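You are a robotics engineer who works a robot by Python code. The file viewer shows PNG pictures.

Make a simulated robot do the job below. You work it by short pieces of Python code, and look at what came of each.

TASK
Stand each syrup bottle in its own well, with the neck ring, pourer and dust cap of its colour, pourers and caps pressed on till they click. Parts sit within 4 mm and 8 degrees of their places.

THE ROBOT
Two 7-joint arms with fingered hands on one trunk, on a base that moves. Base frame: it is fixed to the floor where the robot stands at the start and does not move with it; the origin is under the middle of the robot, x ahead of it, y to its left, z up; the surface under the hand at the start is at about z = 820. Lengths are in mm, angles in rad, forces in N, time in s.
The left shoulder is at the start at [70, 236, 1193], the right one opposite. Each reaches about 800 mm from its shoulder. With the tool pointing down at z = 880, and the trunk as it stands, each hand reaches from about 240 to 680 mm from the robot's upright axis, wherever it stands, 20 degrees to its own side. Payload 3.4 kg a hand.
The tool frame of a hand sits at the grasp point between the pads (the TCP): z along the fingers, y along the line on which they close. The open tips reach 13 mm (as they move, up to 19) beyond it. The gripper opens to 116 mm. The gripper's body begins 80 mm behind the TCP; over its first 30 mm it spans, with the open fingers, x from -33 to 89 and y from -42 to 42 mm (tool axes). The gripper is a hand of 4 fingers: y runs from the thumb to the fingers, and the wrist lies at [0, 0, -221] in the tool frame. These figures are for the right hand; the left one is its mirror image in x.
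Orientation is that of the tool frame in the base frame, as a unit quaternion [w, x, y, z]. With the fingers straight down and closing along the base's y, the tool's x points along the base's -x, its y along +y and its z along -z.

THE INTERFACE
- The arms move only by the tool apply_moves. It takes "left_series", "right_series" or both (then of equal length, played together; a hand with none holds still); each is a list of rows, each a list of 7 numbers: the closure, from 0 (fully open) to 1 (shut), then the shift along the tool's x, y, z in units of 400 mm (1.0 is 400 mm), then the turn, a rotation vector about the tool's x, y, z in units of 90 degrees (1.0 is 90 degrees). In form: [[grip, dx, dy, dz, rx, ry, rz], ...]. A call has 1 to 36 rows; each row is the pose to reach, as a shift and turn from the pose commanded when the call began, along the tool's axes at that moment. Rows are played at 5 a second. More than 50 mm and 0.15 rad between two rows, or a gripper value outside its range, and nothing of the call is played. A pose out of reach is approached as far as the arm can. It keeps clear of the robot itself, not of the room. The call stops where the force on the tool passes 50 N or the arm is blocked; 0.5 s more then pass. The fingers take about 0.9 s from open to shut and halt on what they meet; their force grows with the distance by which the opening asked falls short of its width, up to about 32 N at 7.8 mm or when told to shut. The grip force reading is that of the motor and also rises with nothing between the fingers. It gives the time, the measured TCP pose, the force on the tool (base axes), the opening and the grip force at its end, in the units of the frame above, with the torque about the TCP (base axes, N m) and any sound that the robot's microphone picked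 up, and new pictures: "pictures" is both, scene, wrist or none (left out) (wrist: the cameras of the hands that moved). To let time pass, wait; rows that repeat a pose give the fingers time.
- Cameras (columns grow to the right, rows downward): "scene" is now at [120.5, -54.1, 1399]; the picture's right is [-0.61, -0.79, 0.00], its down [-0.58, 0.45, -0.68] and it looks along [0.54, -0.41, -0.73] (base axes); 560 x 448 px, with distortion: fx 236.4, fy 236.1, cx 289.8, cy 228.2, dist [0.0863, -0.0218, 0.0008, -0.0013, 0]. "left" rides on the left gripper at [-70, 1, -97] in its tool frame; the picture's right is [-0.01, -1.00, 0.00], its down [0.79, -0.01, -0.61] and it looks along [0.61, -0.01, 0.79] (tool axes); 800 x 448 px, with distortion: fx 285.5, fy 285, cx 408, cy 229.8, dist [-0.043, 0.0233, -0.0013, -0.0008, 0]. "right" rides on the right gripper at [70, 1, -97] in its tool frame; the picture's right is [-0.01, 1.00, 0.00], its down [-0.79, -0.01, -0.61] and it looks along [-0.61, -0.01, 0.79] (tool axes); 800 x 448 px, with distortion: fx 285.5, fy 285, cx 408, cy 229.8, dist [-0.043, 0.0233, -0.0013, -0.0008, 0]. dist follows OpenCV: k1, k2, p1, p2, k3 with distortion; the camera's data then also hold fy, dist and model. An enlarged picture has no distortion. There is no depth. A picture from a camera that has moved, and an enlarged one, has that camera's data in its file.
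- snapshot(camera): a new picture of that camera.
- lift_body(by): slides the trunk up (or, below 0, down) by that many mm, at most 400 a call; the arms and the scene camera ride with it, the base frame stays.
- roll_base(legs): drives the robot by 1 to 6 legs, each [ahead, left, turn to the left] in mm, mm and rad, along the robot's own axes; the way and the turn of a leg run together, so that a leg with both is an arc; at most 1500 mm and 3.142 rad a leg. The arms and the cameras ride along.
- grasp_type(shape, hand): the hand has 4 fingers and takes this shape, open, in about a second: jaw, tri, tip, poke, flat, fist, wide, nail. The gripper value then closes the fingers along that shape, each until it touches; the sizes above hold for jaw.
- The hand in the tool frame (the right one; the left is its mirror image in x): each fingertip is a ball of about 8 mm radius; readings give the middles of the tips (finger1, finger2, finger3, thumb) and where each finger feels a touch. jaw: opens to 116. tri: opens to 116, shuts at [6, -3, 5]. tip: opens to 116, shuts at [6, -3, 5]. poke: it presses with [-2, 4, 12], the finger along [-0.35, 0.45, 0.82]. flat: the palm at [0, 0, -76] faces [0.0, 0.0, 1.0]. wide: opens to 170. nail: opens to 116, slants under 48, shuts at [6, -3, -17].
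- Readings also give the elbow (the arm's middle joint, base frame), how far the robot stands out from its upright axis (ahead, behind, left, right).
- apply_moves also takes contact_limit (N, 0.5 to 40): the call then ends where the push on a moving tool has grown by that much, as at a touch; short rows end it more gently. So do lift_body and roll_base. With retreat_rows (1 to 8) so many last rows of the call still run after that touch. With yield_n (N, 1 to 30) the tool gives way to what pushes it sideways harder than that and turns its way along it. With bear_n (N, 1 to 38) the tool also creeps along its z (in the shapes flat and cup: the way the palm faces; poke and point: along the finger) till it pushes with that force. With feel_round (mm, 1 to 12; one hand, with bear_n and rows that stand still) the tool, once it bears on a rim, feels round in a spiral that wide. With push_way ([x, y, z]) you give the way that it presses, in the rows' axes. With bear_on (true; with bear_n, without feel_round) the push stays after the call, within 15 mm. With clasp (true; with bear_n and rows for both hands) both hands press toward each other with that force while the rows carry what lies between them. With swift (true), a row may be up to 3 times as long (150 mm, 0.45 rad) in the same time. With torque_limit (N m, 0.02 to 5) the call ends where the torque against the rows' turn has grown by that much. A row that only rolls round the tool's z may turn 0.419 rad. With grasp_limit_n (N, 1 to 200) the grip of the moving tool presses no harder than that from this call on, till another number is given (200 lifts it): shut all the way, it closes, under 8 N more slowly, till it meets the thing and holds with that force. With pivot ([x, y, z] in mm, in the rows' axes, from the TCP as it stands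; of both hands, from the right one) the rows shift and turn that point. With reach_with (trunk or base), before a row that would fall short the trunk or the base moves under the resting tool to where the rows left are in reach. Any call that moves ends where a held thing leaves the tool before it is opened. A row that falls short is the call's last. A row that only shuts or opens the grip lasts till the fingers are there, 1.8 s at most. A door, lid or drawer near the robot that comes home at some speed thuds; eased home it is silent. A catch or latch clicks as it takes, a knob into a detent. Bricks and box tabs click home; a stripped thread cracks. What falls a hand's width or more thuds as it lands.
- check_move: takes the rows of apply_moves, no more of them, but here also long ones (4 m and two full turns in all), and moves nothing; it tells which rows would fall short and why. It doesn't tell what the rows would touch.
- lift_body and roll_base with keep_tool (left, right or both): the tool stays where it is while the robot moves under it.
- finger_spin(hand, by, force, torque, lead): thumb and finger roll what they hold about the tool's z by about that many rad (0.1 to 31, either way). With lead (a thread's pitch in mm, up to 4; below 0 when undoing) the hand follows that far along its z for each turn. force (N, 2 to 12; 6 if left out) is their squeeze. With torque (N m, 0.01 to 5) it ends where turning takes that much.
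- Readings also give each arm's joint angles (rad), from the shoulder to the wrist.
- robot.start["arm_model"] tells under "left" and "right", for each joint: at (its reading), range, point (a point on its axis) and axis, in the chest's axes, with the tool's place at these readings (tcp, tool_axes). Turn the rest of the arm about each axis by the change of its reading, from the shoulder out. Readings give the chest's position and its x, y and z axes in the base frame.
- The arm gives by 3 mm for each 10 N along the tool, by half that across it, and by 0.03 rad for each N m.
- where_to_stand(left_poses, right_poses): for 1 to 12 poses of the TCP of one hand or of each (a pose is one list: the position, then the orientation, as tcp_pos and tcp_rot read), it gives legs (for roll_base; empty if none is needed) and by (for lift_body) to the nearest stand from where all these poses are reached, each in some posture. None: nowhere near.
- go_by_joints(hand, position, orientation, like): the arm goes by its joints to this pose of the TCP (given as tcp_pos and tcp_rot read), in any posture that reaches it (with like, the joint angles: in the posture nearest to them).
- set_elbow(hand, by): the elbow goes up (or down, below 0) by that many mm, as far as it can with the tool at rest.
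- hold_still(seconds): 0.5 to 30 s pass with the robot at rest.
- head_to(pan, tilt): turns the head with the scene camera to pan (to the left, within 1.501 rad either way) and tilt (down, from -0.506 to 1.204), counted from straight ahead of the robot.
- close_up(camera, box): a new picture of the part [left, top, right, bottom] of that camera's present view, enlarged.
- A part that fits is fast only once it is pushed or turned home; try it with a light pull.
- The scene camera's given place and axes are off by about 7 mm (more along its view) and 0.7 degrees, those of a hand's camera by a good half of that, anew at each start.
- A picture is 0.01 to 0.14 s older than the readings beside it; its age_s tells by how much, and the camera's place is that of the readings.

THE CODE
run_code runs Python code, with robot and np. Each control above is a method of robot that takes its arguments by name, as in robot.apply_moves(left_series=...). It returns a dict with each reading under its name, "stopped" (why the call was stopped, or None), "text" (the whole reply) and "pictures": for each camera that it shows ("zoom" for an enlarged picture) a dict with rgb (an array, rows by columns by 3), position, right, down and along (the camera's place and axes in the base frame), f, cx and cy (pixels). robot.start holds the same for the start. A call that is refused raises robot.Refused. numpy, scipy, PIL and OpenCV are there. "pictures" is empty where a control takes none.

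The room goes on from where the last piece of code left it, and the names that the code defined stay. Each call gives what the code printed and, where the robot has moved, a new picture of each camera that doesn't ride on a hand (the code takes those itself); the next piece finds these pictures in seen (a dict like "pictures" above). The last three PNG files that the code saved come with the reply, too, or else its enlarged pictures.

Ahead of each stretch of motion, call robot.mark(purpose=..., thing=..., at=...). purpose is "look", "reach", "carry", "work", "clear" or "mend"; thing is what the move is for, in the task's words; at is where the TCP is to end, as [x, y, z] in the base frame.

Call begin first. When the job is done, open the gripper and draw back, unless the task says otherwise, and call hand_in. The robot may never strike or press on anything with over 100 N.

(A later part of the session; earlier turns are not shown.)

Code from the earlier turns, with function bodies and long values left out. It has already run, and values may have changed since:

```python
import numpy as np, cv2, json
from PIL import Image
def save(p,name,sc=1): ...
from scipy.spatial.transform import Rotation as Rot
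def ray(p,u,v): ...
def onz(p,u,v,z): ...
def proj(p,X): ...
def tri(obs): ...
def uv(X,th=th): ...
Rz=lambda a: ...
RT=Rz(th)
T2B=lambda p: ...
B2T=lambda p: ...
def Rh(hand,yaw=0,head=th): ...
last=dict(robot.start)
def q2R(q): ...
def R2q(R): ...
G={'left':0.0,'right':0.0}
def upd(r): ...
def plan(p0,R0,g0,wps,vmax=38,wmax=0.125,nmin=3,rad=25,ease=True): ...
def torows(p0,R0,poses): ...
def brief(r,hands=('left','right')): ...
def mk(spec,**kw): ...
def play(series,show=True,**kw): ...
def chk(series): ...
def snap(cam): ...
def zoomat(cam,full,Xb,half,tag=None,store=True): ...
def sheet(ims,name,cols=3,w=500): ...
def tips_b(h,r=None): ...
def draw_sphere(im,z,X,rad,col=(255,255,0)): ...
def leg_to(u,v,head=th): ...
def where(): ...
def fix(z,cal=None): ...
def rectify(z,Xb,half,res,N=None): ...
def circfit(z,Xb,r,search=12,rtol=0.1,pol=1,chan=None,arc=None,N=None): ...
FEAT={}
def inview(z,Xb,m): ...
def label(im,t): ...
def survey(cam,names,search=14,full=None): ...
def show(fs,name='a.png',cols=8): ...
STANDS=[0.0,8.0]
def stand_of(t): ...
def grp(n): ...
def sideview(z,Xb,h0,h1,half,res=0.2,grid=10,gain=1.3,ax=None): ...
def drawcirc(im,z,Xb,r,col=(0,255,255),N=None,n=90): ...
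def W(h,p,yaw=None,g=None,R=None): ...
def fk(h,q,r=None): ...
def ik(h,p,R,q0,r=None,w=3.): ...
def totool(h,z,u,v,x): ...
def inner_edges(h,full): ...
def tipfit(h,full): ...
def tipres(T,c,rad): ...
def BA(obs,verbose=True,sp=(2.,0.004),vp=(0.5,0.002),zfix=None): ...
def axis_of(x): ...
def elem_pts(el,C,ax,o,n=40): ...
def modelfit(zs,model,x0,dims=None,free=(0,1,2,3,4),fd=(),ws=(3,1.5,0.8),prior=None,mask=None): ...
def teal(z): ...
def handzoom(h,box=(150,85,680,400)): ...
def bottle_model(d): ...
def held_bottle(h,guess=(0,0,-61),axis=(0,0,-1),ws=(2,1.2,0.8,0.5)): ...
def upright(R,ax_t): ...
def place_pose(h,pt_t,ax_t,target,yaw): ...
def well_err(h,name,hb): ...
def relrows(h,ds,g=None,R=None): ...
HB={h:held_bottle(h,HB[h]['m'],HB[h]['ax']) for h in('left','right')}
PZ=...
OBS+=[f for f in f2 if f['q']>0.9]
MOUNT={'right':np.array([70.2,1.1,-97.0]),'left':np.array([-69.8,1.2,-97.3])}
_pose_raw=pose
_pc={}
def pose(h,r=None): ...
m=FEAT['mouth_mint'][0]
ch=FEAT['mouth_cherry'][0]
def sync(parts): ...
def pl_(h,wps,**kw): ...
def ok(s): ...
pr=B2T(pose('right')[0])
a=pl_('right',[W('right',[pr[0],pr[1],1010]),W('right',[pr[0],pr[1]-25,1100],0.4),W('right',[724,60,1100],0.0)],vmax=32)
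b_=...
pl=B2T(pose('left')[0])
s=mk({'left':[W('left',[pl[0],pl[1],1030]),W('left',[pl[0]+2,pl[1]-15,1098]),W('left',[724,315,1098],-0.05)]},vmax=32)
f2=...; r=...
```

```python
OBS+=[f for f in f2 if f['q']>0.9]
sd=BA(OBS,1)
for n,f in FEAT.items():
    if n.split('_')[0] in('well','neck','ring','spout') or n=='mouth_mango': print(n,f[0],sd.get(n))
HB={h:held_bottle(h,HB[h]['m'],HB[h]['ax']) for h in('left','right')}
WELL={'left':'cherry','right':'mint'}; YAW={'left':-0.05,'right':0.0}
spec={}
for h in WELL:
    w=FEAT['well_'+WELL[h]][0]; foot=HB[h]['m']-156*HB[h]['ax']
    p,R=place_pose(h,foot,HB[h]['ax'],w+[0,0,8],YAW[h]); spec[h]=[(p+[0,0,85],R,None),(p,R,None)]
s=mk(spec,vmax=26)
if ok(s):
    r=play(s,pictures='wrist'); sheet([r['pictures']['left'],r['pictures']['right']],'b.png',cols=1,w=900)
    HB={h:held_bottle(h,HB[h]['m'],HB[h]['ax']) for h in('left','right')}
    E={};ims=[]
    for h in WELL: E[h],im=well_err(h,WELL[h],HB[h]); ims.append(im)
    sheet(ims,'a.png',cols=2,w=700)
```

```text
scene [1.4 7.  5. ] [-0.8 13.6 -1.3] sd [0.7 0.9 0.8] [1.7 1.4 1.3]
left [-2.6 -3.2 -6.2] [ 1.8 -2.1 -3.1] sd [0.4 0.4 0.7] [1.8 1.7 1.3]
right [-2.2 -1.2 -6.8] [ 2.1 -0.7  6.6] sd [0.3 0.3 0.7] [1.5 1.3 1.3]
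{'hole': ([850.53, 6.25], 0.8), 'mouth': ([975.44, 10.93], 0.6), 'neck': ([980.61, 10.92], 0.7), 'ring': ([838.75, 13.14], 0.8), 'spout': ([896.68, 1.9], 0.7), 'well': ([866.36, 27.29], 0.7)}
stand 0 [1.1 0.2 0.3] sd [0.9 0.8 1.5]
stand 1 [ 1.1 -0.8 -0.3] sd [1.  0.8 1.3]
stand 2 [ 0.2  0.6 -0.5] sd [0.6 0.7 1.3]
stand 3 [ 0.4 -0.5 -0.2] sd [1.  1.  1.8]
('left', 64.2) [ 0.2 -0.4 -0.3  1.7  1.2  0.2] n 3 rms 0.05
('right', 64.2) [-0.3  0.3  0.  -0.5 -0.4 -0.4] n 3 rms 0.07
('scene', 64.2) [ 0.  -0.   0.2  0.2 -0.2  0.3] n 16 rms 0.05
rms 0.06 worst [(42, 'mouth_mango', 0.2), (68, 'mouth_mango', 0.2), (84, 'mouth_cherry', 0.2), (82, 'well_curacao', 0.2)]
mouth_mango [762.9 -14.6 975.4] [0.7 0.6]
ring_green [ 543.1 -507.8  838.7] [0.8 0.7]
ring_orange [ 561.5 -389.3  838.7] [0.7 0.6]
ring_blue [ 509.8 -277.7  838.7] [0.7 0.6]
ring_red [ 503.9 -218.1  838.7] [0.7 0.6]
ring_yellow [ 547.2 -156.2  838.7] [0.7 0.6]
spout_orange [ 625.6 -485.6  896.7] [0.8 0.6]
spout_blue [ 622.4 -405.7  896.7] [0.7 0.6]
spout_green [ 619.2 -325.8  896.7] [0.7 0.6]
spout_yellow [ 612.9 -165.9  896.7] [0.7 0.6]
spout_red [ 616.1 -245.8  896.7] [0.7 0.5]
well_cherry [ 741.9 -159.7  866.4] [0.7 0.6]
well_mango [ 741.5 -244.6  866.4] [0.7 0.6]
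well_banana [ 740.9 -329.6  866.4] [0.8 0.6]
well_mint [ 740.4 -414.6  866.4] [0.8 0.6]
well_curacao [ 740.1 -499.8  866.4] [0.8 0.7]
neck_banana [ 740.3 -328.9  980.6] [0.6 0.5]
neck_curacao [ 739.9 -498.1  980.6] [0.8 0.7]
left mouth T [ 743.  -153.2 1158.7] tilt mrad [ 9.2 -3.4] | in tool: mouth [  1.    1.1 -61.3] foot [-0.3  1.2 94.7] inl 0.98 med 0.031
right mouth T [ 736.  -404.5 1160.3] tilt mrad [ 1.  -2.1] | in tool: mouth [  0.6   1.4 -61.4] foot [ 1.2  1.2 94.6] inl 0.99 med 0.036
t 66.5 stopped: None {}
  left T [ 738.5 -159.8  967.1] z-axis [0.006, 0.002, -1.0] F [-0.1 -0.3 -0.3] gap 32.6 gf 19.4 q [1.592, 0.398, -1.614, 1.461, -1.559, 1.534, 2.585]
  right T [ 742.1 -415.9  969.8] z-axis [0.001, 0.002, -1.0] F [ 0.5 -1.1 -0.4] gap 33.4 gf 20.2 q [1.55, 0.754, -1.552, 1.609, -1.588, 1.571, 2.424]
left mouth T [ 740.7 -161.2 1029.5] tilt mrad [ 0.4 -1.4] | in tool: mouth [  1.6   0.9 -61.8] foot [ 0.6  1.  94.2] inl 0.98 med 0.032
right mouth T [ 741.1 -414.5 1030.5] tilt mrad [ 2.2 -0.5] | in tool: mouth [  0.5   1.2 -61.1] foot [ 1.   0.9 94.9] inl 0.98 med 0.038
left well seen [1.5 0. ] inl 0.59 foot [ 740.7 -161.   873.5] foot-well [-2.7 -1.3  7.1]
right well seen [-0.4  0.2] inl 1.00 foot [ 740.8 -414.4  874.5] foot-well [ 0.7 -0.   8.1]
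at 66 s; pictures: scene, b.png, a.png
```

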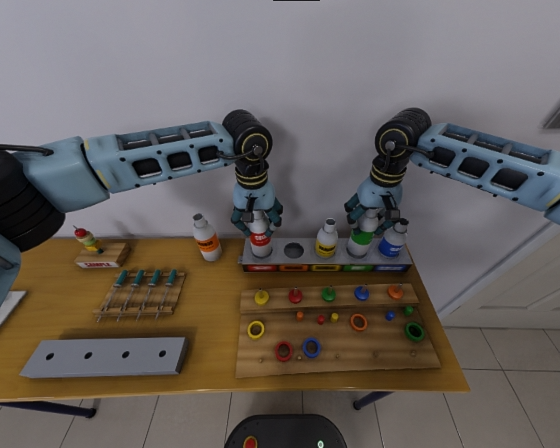

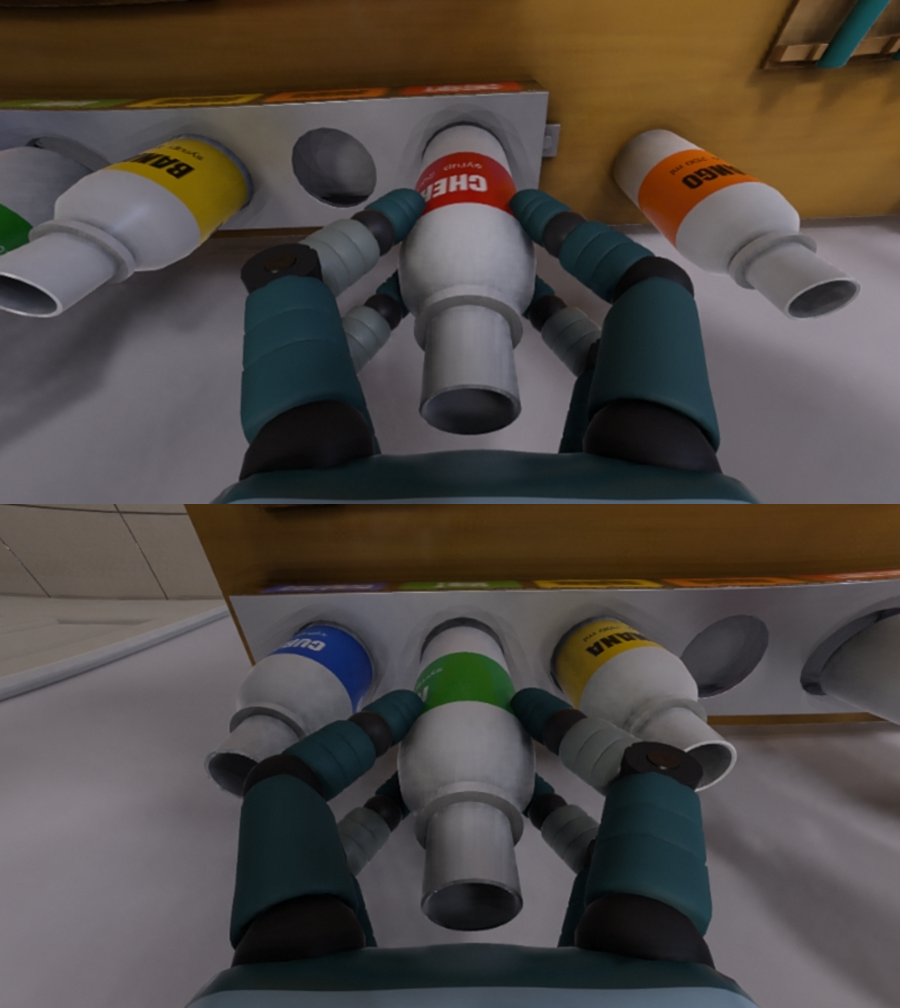

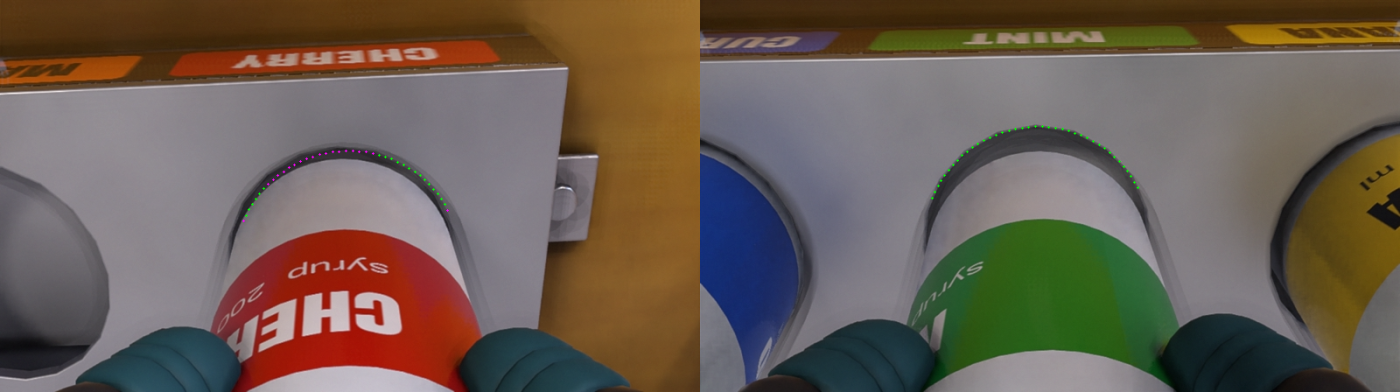

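```python
def well_err(h,name,hb,nb=None):
    w=FEAT['well_'+name][0].copy(); w0=w.copy(); z=handzoom(h,(300,60,530,189))
    best=None
    for du in (-1.5,-0.5,0.5):
        f=modelfit(z,lambda d:[('c',0,27.3,-62,62)],[w[0]+du,w[1],w[2],0,0],free=(0,1),ws=(1.2,0.8,0.5),mask=teal)
        if best is None or f['inl']>best['inl']: best=f
    f=best; x=hb['x']
    foot=x[:3]-156*np.r_[x[3:],1]; print(h,'well seen',f['x'][:2]-w0[:2],'inl %.2f'%f['inl'],'foot',foot,'foot-well',foot-f['x'][:3])
    return f['x'][:3]-foot,f['ims'][0]
E['left'],im=well_err('left','cherry',HB['left']); Image.fromarray(im).save('a.png')
f2=survey('left',['well_mango'],search=4)
for f in f2: print(f['cam'],f['name'],B2T(f['C'])-FEAT[f['name']][0],round(f['r'],2),f['q'])
```

```text
left well seen [ 0.6 -1.3] inl 0.97 foot [ 740.7 -161.   873.5] foot-well [-1.8  0.   7.1]
left well_mango [ 0.8 -1.6  0. ] 27.44 1.0
at 66 s; pictures: a.png
```

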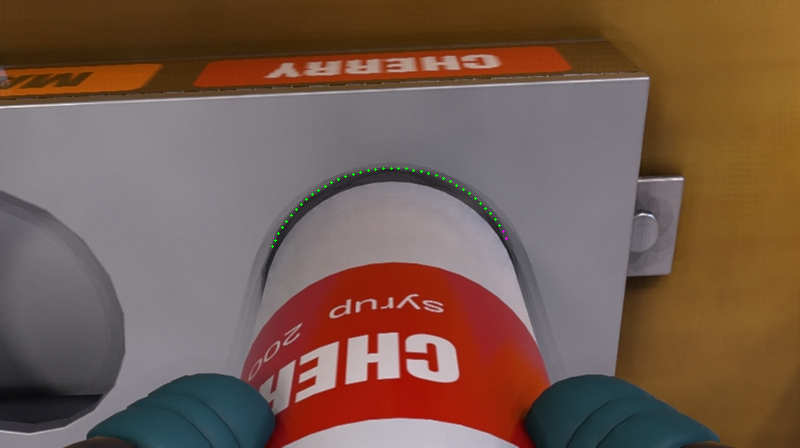

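```python
s={}
for h in WELL:
    e=E[h]; tot=e[2]-(866.4-823.0)
    s[h+'_series']=relrows(h,[[e[0],e[1],d] for d in np.linspace(-2.5,tot,11)])
r=play(s,contact_limit=5,pictures='wrist')
HB={h:held_bottle(h,HB[h]['m'],HB[h]['ax']) for h in('left','right')}
sheet([r['pictures']['left'],r['pictures']['right']],'a.png',cols=1,w=900)
```

```text
t 69.4 stopped: None {}
  left T [ 742.7 -158.9  918.2] z-axis [0.006, 0.002, -1.0] F [0.9 0.4 3.3] gap 32.8 gf 19.5 q [1.511, 0.38, -1.658, 1.424, -1.62, 1.45, 2.571]
  right T [ 739.8 -415.2  919.5] z-axis [0.003, 0.003, -1.0] F [ 1.1 -0.6  3.1] gap 33.4 gf 19.6 q [1.463, 0.749, -1.59, 1.595, -1.656, 1.475, 2.421]
left mouth T [ 742.6 -160.   980.5] tilt mrad [-0.5  0.8] | in tool: mouth [  0.4   0.6 -61.9] foot [-0.4  1.  94.1] inl 0.95 med 0.033
right mouth T [ 739.4 -415.2  980.7] tilt mrad [1.7 2.5] | in tool: mouth [  0.3   0.6 -61.3] foot [ 1.  -0.2 94.7] inl 0.94 med 0.037
at 69 s; pictures: scene, a.png
```

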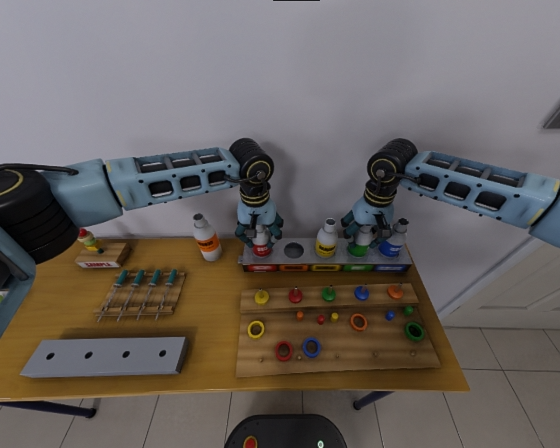

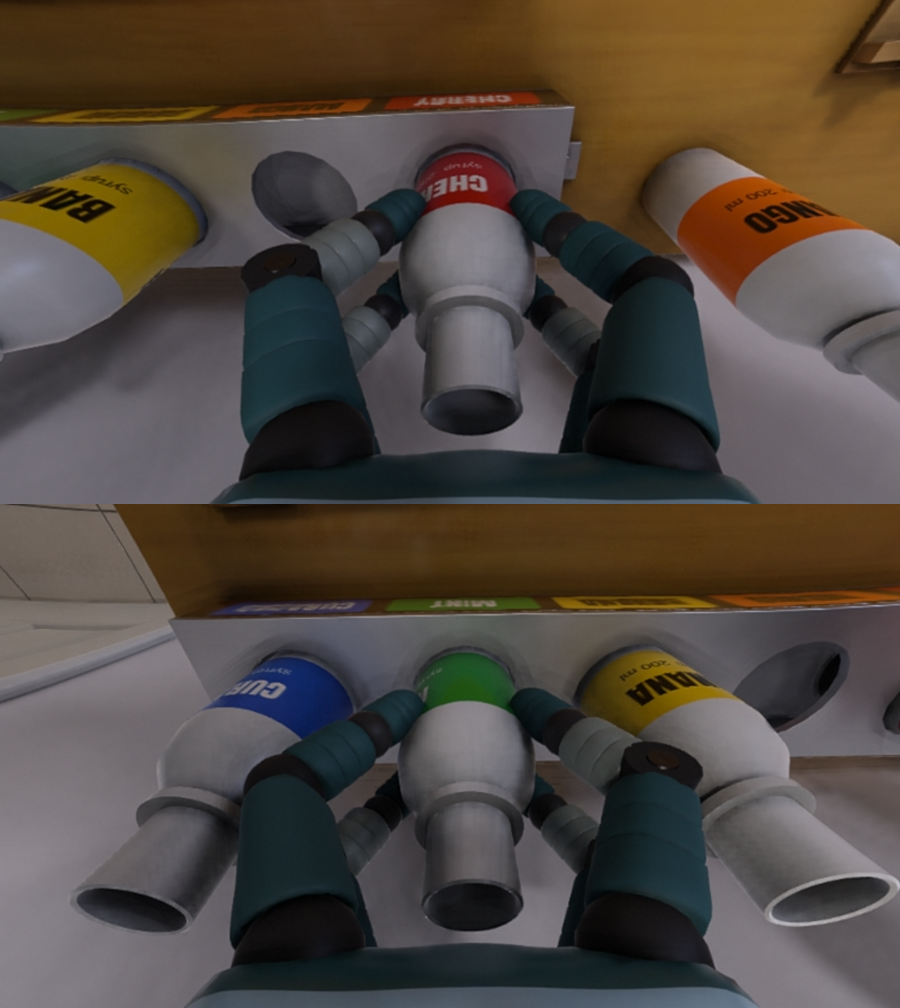

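```python
a=sideview(PZ['pr'],T2B(FEAT['spout_yellow'][0]),-75,10,25,res=0.1,grid=5)[0]
b_=sideview(PZ['pl'],T2B(FEAT['spout_blue'][0]),-75,10,25,res=0.1,grid=5)[0]
c_=sideview(PZ['rr'],T2B(FEAT['ring_yellow'][0]),-50,35,25,res=0.1,grid=5)[0]
Image.fromarray(np.hstack([a,b_,c_])).save('a.png')
RD=dict(ro=17.7,ri=13.14,h=12.)
def ring_model(d): return [('c',0,d['ri'],0,351),('c',0,d['ro'],0,351),('c',-d['h'],d['ro'],-70,70)]
f=modelfit(PZ['rr'],ring_model,[*FEAT['ring_yellow'][0],0,0],RD,free=(0,1),fd=('ro','ri','h'),ws=(2,1,0.5)); print(f['x'],f['dims'],f['inl']); ims=f['ims']
PD=dict(rt=1.9,rf=16.,h1=-36.,h2=-43.)
def pourer_model(d): return [('c',0,d['rt'],0,351),('c',d['h1'],d['rf'],110,250),('c',d['h2'],d['rf'],-70,70)]
for k,n in(('pr','yellow'),('pl','blue')):
    f=modelfit(PZ[k],pourer_model,[*FEAT['spout_'+n][0],0,0],PD,free=(0,1),fd=('rf','h1','h2'),ws=(3,2,1,0.5)); print(f['x'],f['dims'],f['inl']); ims+=f['ims']
sheet(ims,'b.png',cols=2,w=750)
for nm,a,b in [('yellow',(905-750,650-595),(527,1505-1190)),('red',(1065-750,698-595),(418,1523-1190)),('orange',(1226-750,850-595),(256,1497-1190))]:
    X,e=tri([(fix(PZ['cr']),a[0]*800/750,a[1]*800/750),(fix(PZ['cs']),b[0]*560/750,b[1]*560/750)]); print(nm,B2T(X),e); FEAT['cap_'+nm]=[B2T(X),7.5]
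zc=np.mean([FEAT['cap_'+n][0][2] for n in('yellow','red','orange')])
for nm,b in [('blue',(1178-750,1494-1190)),('green',(1322-750,1452-1190))]:
    FEAT['cap_'+nm]=[B2T(onz(fix(PZ['cs2']),b[0]*560/750,b[1]*560/750,zc)),7.5]; print(nm,FEAT['cap_'+nm])
Image.fromarray(np.hstack([sideview(PZ[k],T2B(FEAT['cap_'+n][0]),-40,20,18,res=0.08,grid=5)[0] for k,n in(('cr','orange'),('cs','orange'),('cs2','blue'))])).save('c.png')
```

```text
[ 547.5 -157.9  838.7    0.     0. ] {'ro': np.float64(17.920857396868694), 'ri': np.float64(13.20959713772387), 'h': np.float64(11.910095584409927)} 0.9916666666666667
[ 613.  -167.5  896.7    0.     0. ] {'rt': 1.9, 'rf': np.float64(16.268947569460607), 'h1': np.float64(-38.63707224195161), 'h2': np.float64(-37.90621809824133)} 1.0
[ 622.2 -406.9  896.7    0.     0. ] {'rt': 1.9, 'rf': np.float64(16.336329380723683), 'h1': np.float64(-38.50458727383684), 'h2': np.float64(-48.2143026854677)} 0.990990990990991
yellow [ 571.3 -336.   849.8] [0.39987364207406556, 0.3998736420742468]
red [ 566.2 -304.4  850.2] [0.08630488348036898, 0.08630488348020442]
orange [ 575.  -256.3  849.5] [0.1396139843170834, 0.1396139843169361]
blue [array([ 575.7, -464.1,  849.8]), 7.5]
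green [array([ 588.4, -509.2,  849.8]), 7.5]
at 69 s; pictures: a.png, b.png, c.png
```

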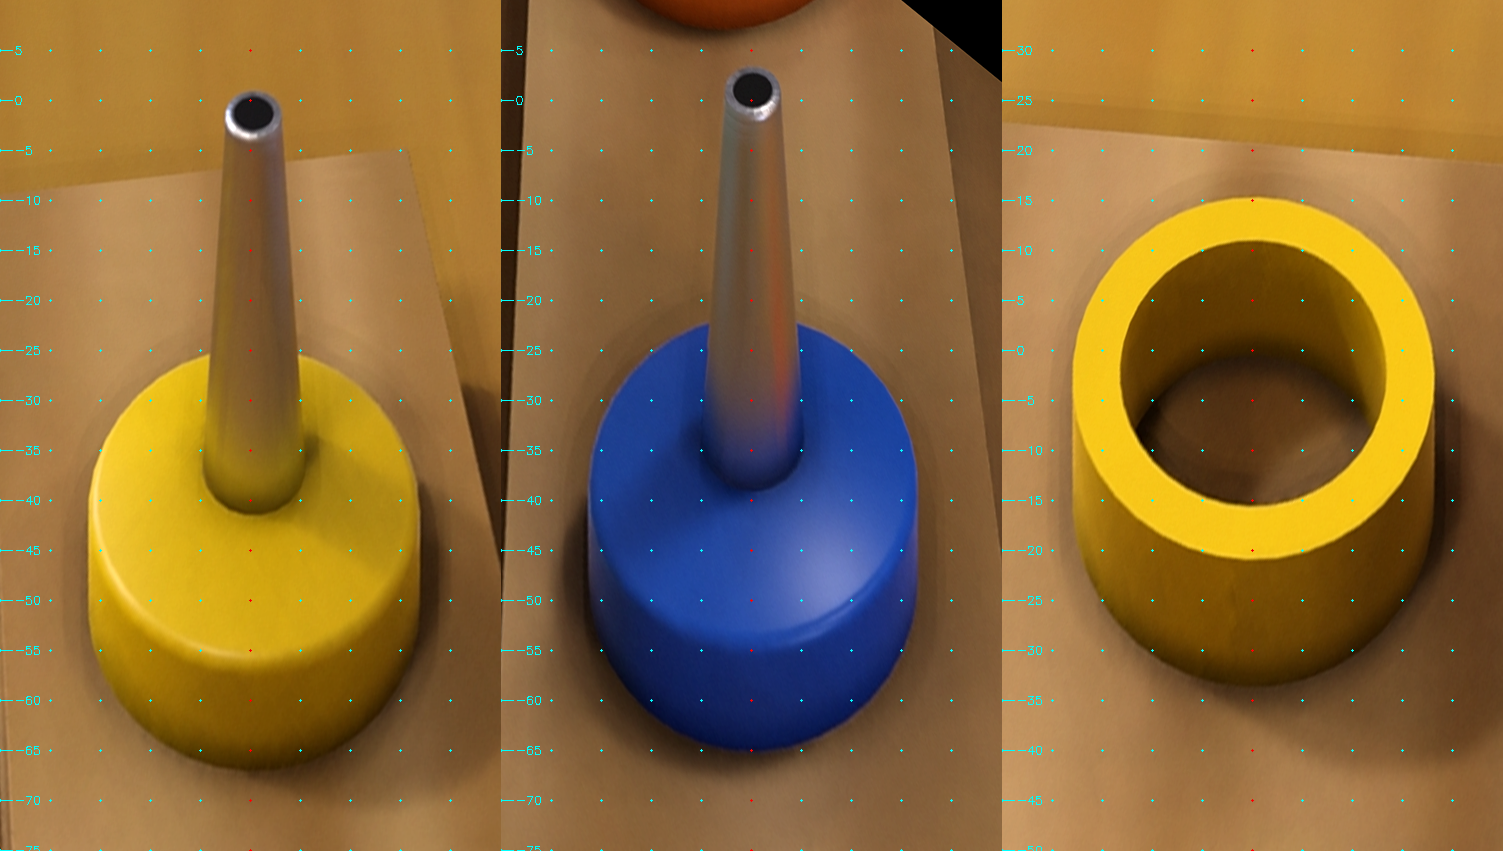

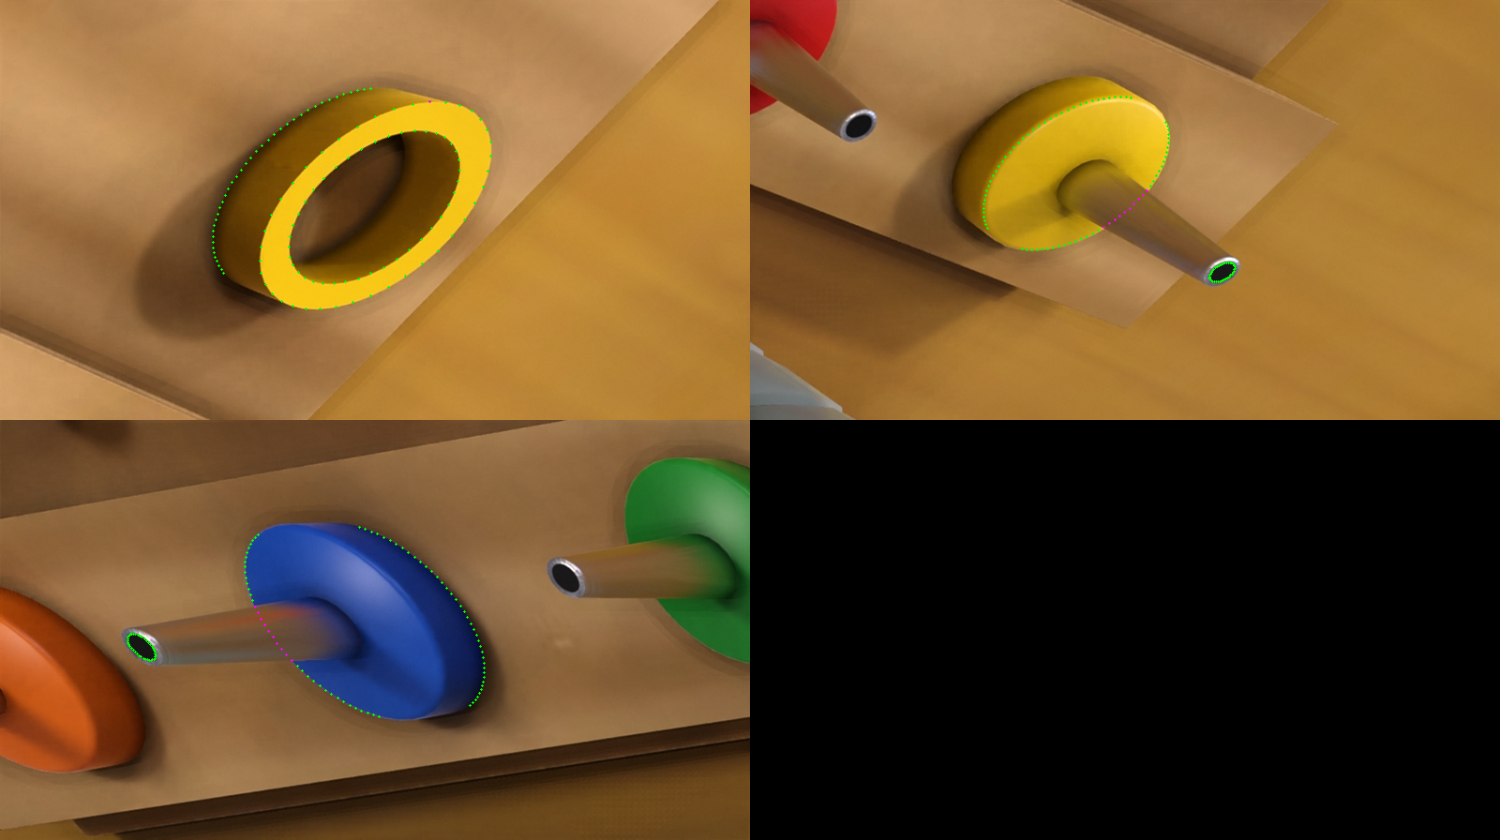

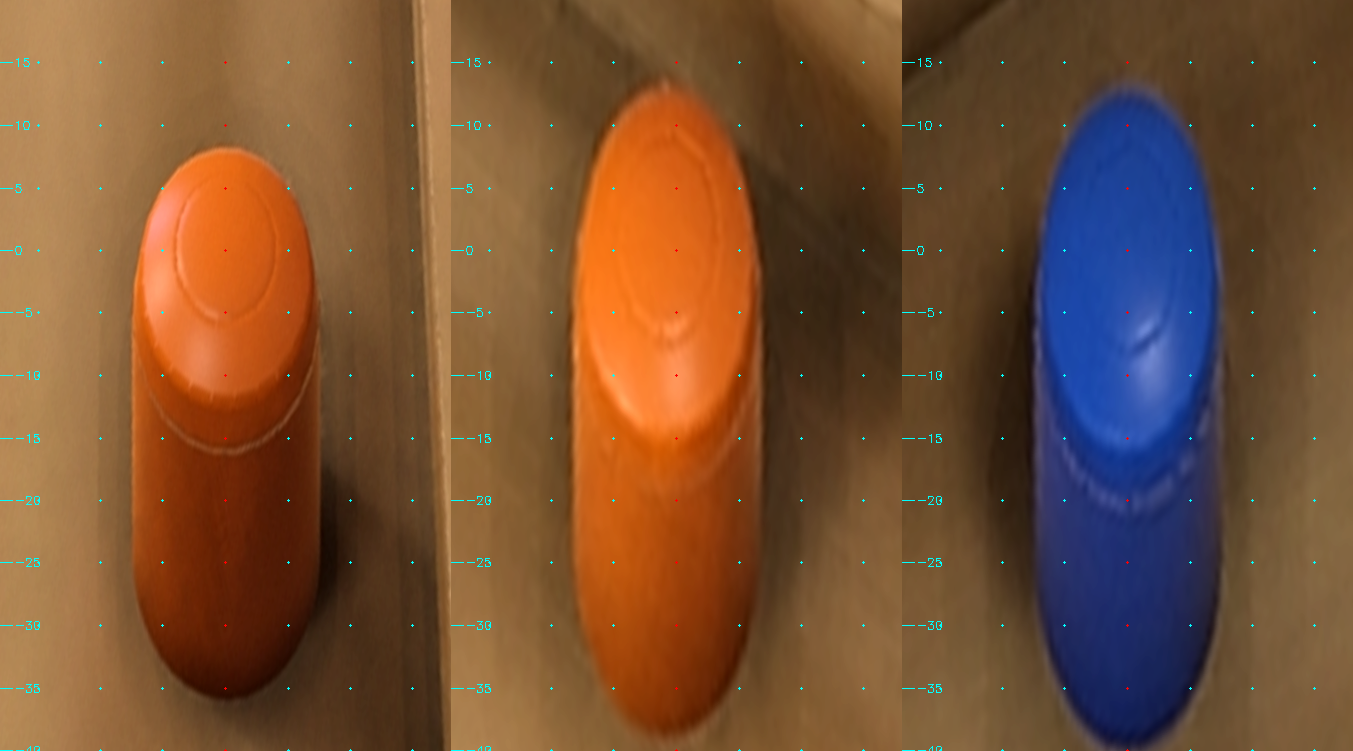

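```python
robot.mark(purpose='clear',thing='mint and cherry syrup bottles',at=T2B([740,-415,1015]).tolist())
r=play({'left_series':[[0.43,0,0,0,0,0,0]],'right_series':[[0.43,0,0,0,0,0,0]]})
pl=B2T(pose('left')[0]); pr=B2T(pose('right')[0]); m=FEAT['mouth_mango'][0]
a=pl_('right',[W('right',[pr[0],pr[1],985],0),W('right',[pr[0],pr[1],1018]),W('right',[660,-450,1018]),W('right',[550,-500,940],0)],vmax=30,rad=16)
b_=pl_('left',[W('left',[pl[0],pl[1],985],-0.05),W('left',[pl[0],pl[1],1020],g=0.43),W('left',[m[0],m[1],1018],-0.05,0.4),W('left',[m[0],m[1],980]),W('left',[m[0],m[1],915],-0.05)],vmax=30,rad=16)
s=sync({'right':(0,a),'left':(0,b_)})
for x in b_: print(B2T(x[0]),end=' ')
if ok(s):
    robot.mark(purpose='reach',thing='mango syrup bottle',at=T2B([m[0],m[1],915]).tolist())
    r=play(s); p,R=pose('left')
    HB['left']=held_bottle('left',R.T@(T2B(m)-p)); sheet(HB['left']['ims'],'a.png',cols=2,w=700)
    off=np.linalg.norm(HB['left']['m'][:2])
    if off<2.5 and HB['left']['inl']>0.85:
        r=play({'left_series':[[1,0,0,0,0,0,0]]},grasp_limit_n=20); print(r.get('left_touch'))
```

```text
t 70.7 stopped: None {}
  left T [ 741.1 -159.9  916.5] z-axis [0.006, 0.002, -1.0] F [ 0.1 -0.2 -1. ] gap 66.7 gf 0.2 q [1.51, 0.382, -1.66, 1.429, -1.62, 1.449, 2.574]
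  right T [ 739.4 -416.   917.9] z-axis [0.001, 0.002, -1.0] F [-0.5  0.8 -0.9] gap 65.7 gf 0.1 q [1.463, 0.749, -1.59, 1.597, -1.656, 1.473, 2.423]
[ 741.8 -159.5  927.3] [ 741.8 -159.5  949.4] [ 741.8 -159.5  978.9] [ 741.8 -159.2 1008.1] [ 744.4 -141.8 1019.8] [ 748.6 -112.9 1019.4] [ 752.8  -83.9 1019. ] [ 757.   -54.9 1018.6] [ 761.2  -26.3 1017.8] [ 762.9  -14.6 1000. ] [762.9 -14.6 970.4] [762.9 -14.6 940.9] [762.9 -14.6 923.2] [762.9 -14.6 915. ] t 74.1 stopped: None {}
  right T [ 549.9 -500.   938.6] z-axis [0.004, -0.005, -1.0] F [ 0.1 -0.9  0.4] gap 65.4 gf 0.1 q [1.435, 1.482, -1.587, 2.429, -1.7, 1.484, 2.515]
  left T [762.1 -14.7 915.3] z-axis [-0.0, -0.006, -1.0] F [-0.5 -1.  -0.5] gap 67.9 gf 0.0 q [1.492, 0.73, -1.646, 1.482, -1.616, 1.433, 2.286]
left mouth T [761.5 -15.3 975.3] tilt mrad [-2.   1.9] | in tool: mouth [ -0.4   0.9 -60. ] foot [-0.1  0.2 96. ] inl 0.98 med 0.033
t 76.0 stopped: None {}
  left T [762.1 -14.9 915.1] z-axis [0.002, -0.006, -1.0] F [0.7 0.2 1.1] gap 34.0 gf 14.5 q [1.492, 0.73, -1.646, 1.484, -1.616, 1.433, 2.288]
[[-15.3, 20.2, 4.3], [15.8, 20.9, 4.0], [15.0, -19.4, 3.5], [-15.6, -19.9, 4.2]]
at 76 s; pictures: scene, a.png
```

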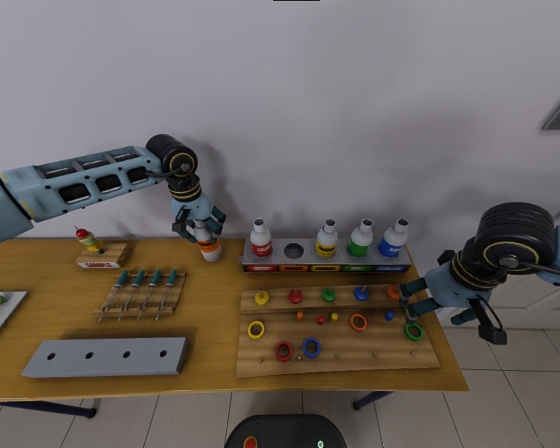

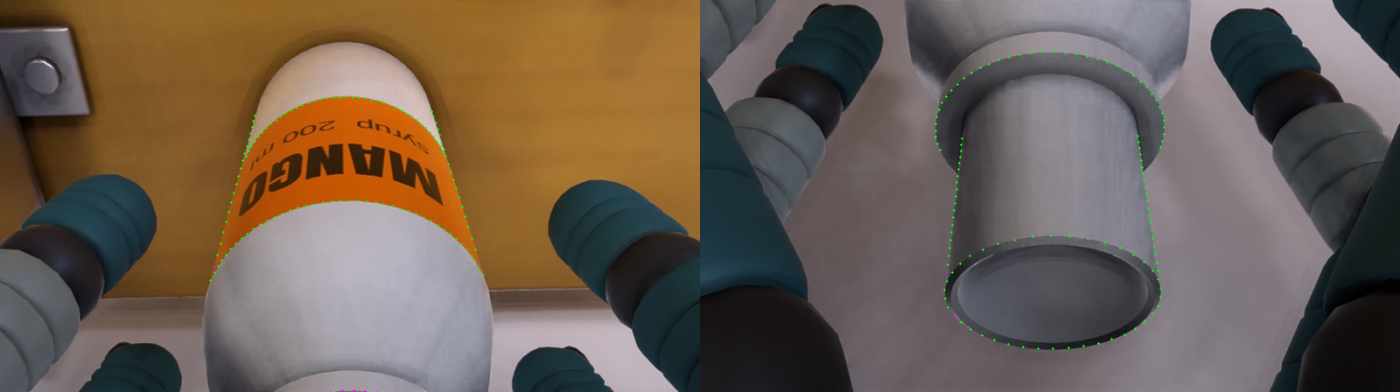

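```python
h='left'; HB[h]=held_bottle(h,HB[h]['m'],HB[h]['ax'])
w=FEAT['well_mango'][0]; foot=HB[h]['m']-156*HB[h]['ax']
p,R=place_pose(h,foot,HB[h]['ax'],w+[0,0,8],0.0); pl=B2T(pose('left')[0]); pt=B2T(p)
s=mk({h:[W(h,[pl[0],pl[1],990]),W(h,[pl[0]-3,pl[1]-35,1085]),W(h,[750,-105,1104],R=R),W(h,[pt[0],pt[1],1104]),W(h,[pt[0],pt[1],1050]),(p,R,None)]},vmax=30,rad=18)
P=[B2T(pose(h)[0]+pose(h)[1]@(np.array(x[1:4])*400)) for x in s['left_series']]; print(np.array(P).T)
if ok(s):
    robot.mark(purpose='carry',thing='mango syrup bottle',at=T2B([pt[0],pt[1],919]).tolist())
    r=play(s,pictures='wrist'); save(r['pictures']['left'],'b.png')
    HB[h]=held_bottle(h,HB[h]['m'],HB[h]['ax'])
    E[h],im=well_err(h,'mango',HB[h]); Image.fromarray(im).save('a.png')
```

```text
left mouth T [762.  -15.8 975.7] tilt mrad [ 2.8 -0.7] | in tool: mouth [  0.2   1.3 -60.5] foot [-0.5  0.3 95.5] inl 0.99 med 0.035
[[ 762.   762.   762.   761.5  760.6  759.7  757.8  753.4  749.7  747.7  745.9  744.1  742.3  741.5  741.5  741.5  741.5  741.5  741.5]
 [ -14.9  -14.9  -15.1  -21.2  -31.5  -41.8  -57.1  -84.  -112.6 -142.3 -172.1 -201.9 -231.2 -243.7 -243.7 -243.7 -243.7 -243.7 -243.7]
 [ 925.7  948.2  978.2 1007.1 1035.  1063.  1085.9 1096.8 1103.5 1104.  1104.  1104.  1103.4 1086.2 1056.4 1026.4  996.3  978.3  969.9]]
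t 80.4 stopped: None {}
  left T [ 742.3 -244.9  970.6] z-axis [0.007, -0.004, -1.0] F [-0.6 -0.2 -0.8] gap 33.5 gf 19.9 q [1.585, 0.112, -1.609, 1.203, -1.548, 1.532, 2.663]
left mouth T [ 745.1 -243.7 1031.8] tilt mrad [10.3 -6.8] | in tool: mouth [  2.3   0.4 -60.8] foot [-0.5 -1.3 95.1] inl 0.98 med 0.032
left well seen [0.8 1.5] inl 1.00 foot [ 743.5 -242.6  875.8] foot-well [1.2 0.5 9.4]
at 80 s; pictures: scene, b.png, a.png
```

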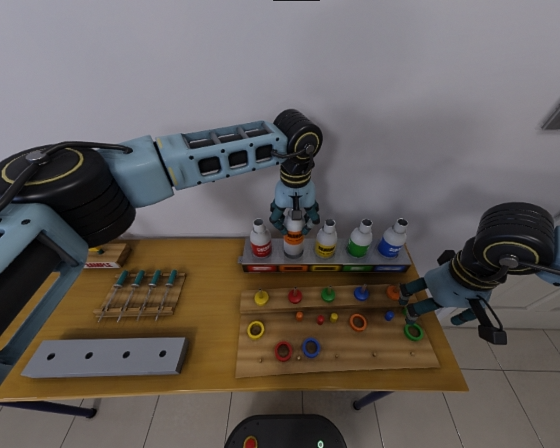

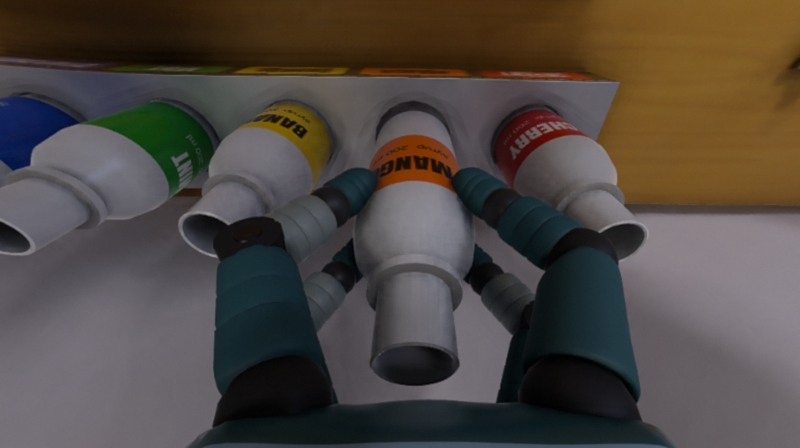

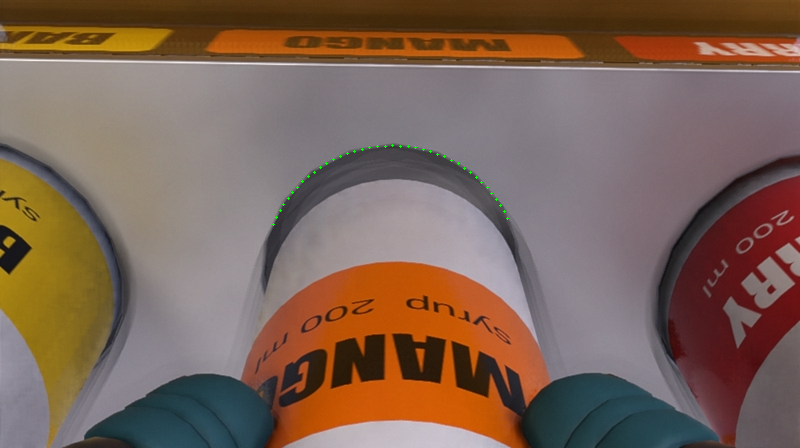

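```python
p,R=pose(h); foot=HB[h]['m']-156*HB[h]['ax']; Rn=upright(R,HB[h]['ax']); dsh=B2T((R-Rn)@foot); e=E[h]; tot=e[2]-(866.4-823.0)
s={h+'_series':relrows(h,[[e[0]+dsh[0],e[1]+dsh[1],d] for d in np.linspace(-2.5,tot,11)],R=Rn)}
r=play(s,contact_limit=5)
HB[h]=held_bottle(h,HB[h]['m'],HB[h]['ax']); sheet(HB[h]['ims'],'a.png',cols=2,w=700)
```

```text
t 83.3 stopped: None {}
  left T [ 739.5 -244.6  918.3] z-axis [0.012, -0.013, -1.0] F [-0.8 -0.3  4.9] gap 33.2 gf 20.0 q [1.503, 0.117, -1.66, 1.211, -1.609, 1.436, 2.674]
left mouth T [ 740.  -244.7  980.2] tilt mrad [0.7 4.9] | in tool: mouth [  1.5   1.2 -61.4] foot [-0.5 -0.1 94.6] inl 0.96 med 0.039
at 83 s; pictures: scene, a.png
```

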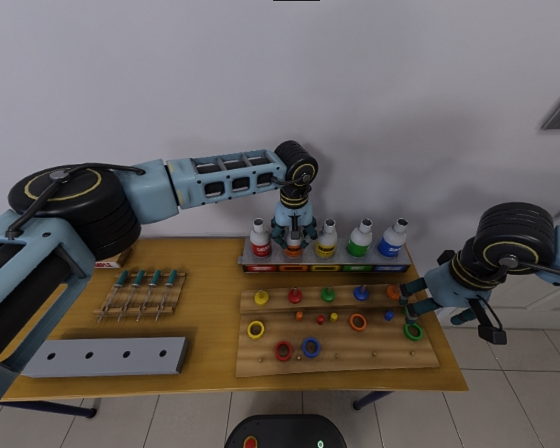

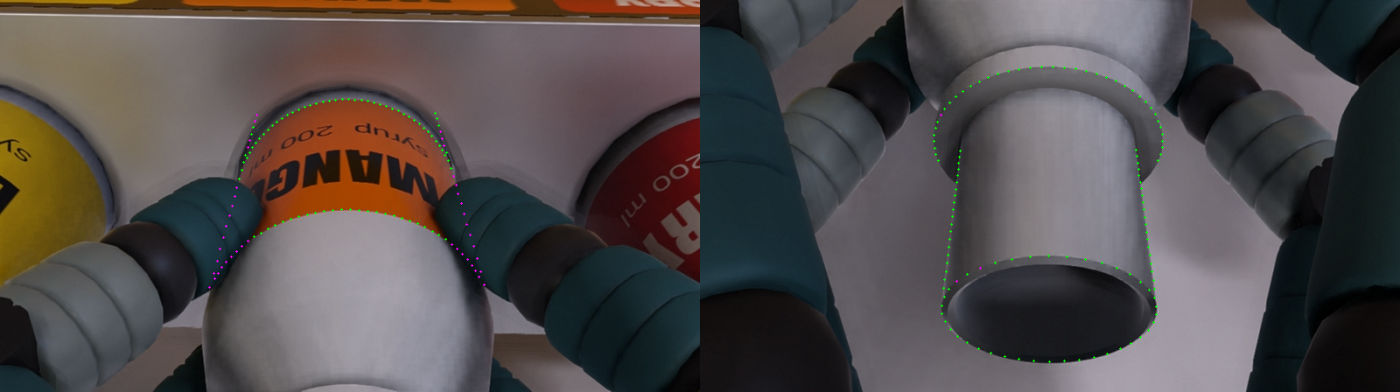

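```python
robot.mark(purpose='clear',thing='mango syrup bottle',at=T2B([590,70,1045]).tolist())
r=play({'left_series':[[0.43,0,0,0,0,0,0]]})
pl=B2T(pose('left')[0])
Rp=Rh('left',-1.05); look=T2B([np.cos(-1.05),np.sin(-1.05),0]); Rp=Rot.from_rotvec(0.33*np.cross([0,0,-1.],look)).as_matrix()@Rp; print(RT.T@Rp[:,2]*100)
s=mk({'left':[W('left',[pl[0],pl[1],985]),W('left',[pl[0],pl[1],1022],g=0.43),W('left',[690,-160,1040],-0.25,0.3),W('left',[590,70,1045],R=Rp,g=0.0)]},vmax=36,rad=16)
if ok(s):
    r=play(s,pictures='wrist'); save(r['pictures']['left'],'a.png',1.4)
    g=FEAT['ring_green'][0]
    robot.mark(purpose='reach',thing='green neck ring',at=T2B([g[0],g[1],842]).tolist())
    r=upd(robot.grasp_type(shape='tri',hand='right')); G['right']=0.0; print(r['right_fingertips'],r['right_finger_gap'],r['right_shape'])
    save(snap('right'),'b.png',1.4)
```

```text
t 85.0 stopped: None {}
  left T [ 739.8 -244.8  917.8] z-axis [0.012, -0.013, -1.0] F [ 0.   0.  -0.4] gap 65.6 gf 0.1 q [1.503, 0.117, -1.662, 1.211, -1.609, 1.436, 2.674]
[ 16.1 -28.1 -94.6]
t 89.3 stopped: None {}
  left T [ 590.    70.7 1042.6] z-axis [0.168, -0.281, -0.945] F [-0.2  0.1 -0.2] gap 114.7 gf 0.0 q [1.557, 1.698, -1.354, 2.325, -1.304, 1.407, 1.166]
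[[20.1, 66.5, 4.8], [-19.2, 65.4, 5.1], [-19.5, -65.7, 4.8], [19.2, -66.2, 4.3]] 115.9 tri
at 90 s; pictures: scene, a.png, b.png
```

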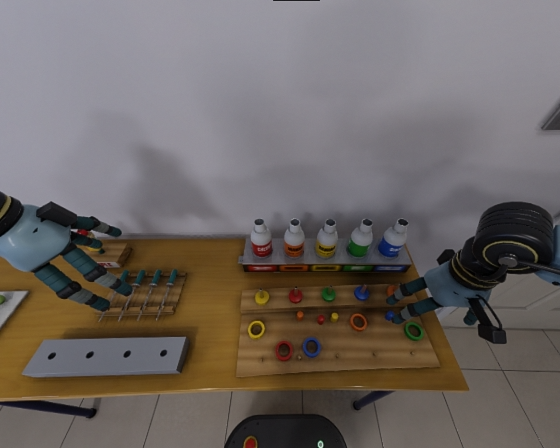

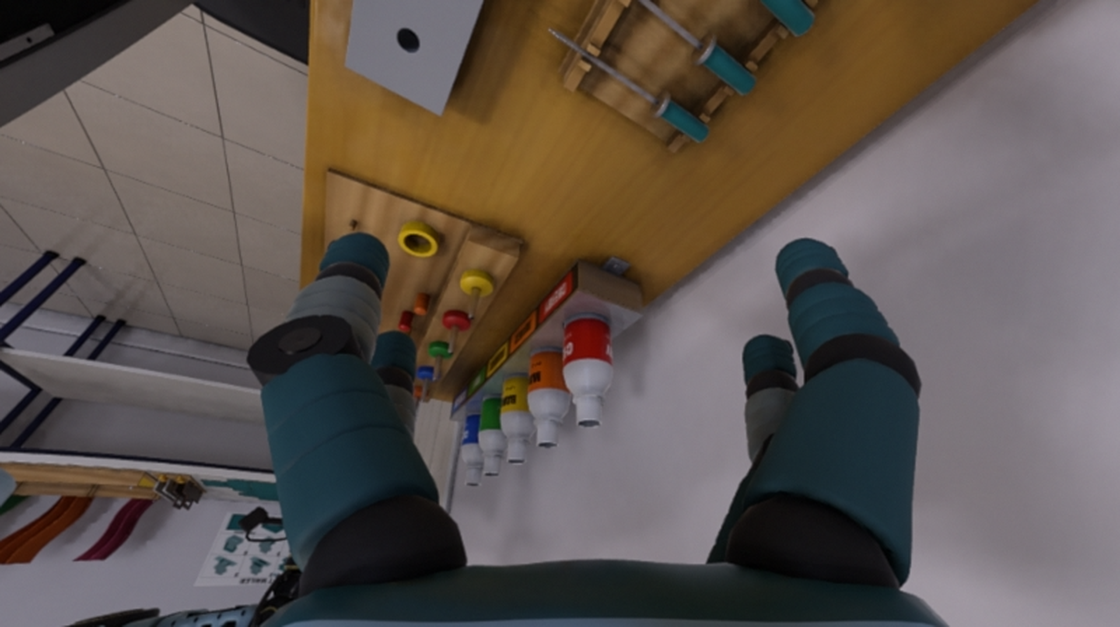

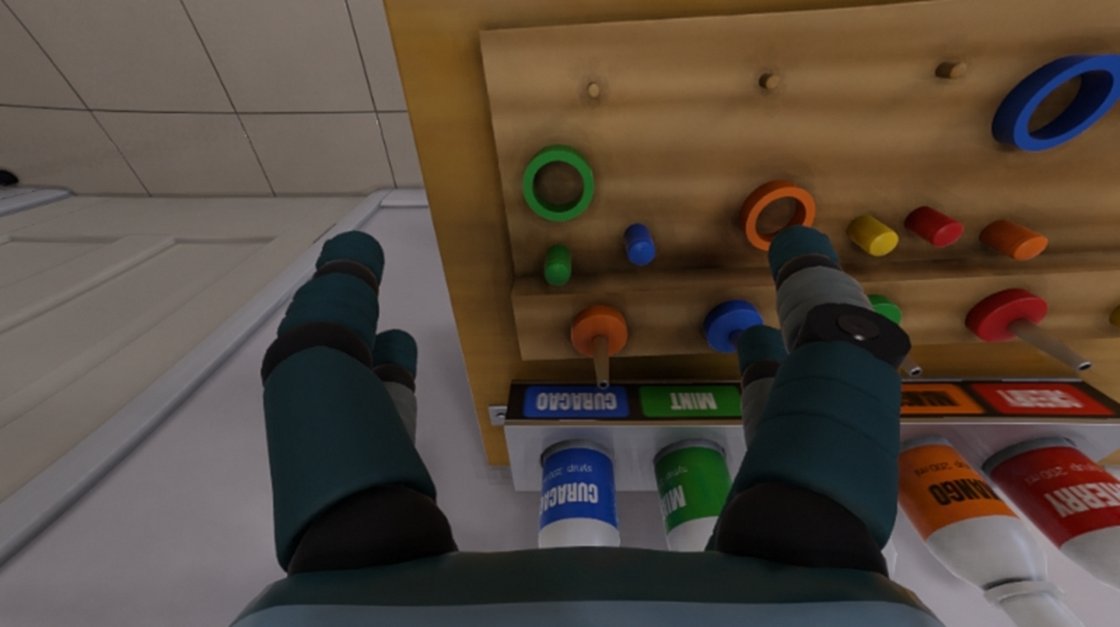

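```python
for n in('cherry','mango','mint'): FEAT['neck_'+n]=[np.r_[FEAT['well_'+n][0][:2],980.6],10.92]
NK=['neck_'+n for n in('cherry','mango','banana','mint','curacao')]
f2=survey('right',['ring_green','ring_blue','spout_orange','spout_red'],search=4)+survey('scene',NK+['ring_yellow','ring_blue','spout_red'],search=4)+survey('left',['ring_yellow','spout_yellow','spout_red','neck_cherry','neck_mango'],search=4)
show(f2,'b.png')
OBS+=[f for f in f2 if f['q']>0.9]
sd=BA(OBS,1)
for n in NK+['ring_green']: print(n,FEAT[n][0],sd.get(n))
g=FEAT['ring_green'][0]
s=mk({'right':[W('right',[g[0],g[1],885],0,0.6)]},vmax=25,nmin=5)
if ok(s):
    r=play(s,pictures='wrist'); save(r['pictures']['right'],'a.png',1.4); print(r['right_fingertips'])
```

```text
scene [1.5 7.  4.9] [-0.7 13.3 -1.3] sd [0.7 0.9 0.7] [1.6 1.3 1.2]
left [-2.7 -3.1 -6.3] [ 2.2 -1.8 -3.2] sd [0.4 0.4 0.7] [1.7 1.6 1.3]
right [-2.3 -1.2 -7. ] [ 2.  -0.2  6.2] sd [0.3 0.3 0.6] [1.4 1.2 1.2]
{'hole': ([850.71, 6.25], 0.8), 'mouth': ([975.56, 10.93], 0.6), 'neck': ([980.69, 10.9], 0.6), 'ring': ([838.86, 13.15], 0.6), 'spout': ([896.78, 1.9], 0.6), 'well': ([866.47, 27.29], 0.6)}
stand 0 [ 1.2  0.2 -0. ] sd [0.9 0.8 1.5]
stand 1 [ 1.2 -0.8 -0.5] sd [0.9 0.7 1.2]
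stand 2 [ 0.3  0.7 -0.7] sd [0.5 0.6 1.2]
stand 3 [ 0.3 -0.5 -0.3] sd [1.  0.9 1.8]
('left', 90.2) [ 0.1 -0.1  0.   0.8  0.5  0.3] n 2 rms 0.02
('right', 90.2) [-0.1  0.1 -0.4 -0.1  0.6 -1.3] n 4 rms 0.05
('scene', 90.2) [-0.  -0.   0.1  0.2 -0.2  0.4] n 8 rms 0.03
rms 0.06 worst [(84, 'mouth_cherry', 0.2), (42, 'mouth_mango', 0.2), (68, 'mouth_mango', 0.2), (82, 'well_curacao', 0.2)]
neck_cherry [ 742.6 -160.   980.7] [0.8 0.6]
neck_mango [ 741.1 -244.6  980.7] [0.7 0.6]
neck_banana [ 740.2 -328.9  980.7] [0.5 0.5]
neck_mint [ 740.  -415.6  980.7] [0.8 0.6]
neck_curacao [ 739.9 -498.2  980.7] [0.7 0.6]
ring_green [ 543.1 -507.8  838.9] [0.6 0.5]
t 91.9 stopped: None {}
  right T [ 542.2 -508.9  886.7] z-axis [0.001, 0.002, -1.0] F [ 0.3 -0.3  0.2] gap 43.7 gf 0.1 q [1.311, 1.496, -1.669, 2.396, -1.852, 1.342, 2.494]
[[19.0, 28.9, 3.8], [-18.7, 27.7, 4.9], [-19.4, -28.0, 3.6], [19.1, -29.3, 4.1]]
at 92 s; pictures: scene, b.png, a.png
```

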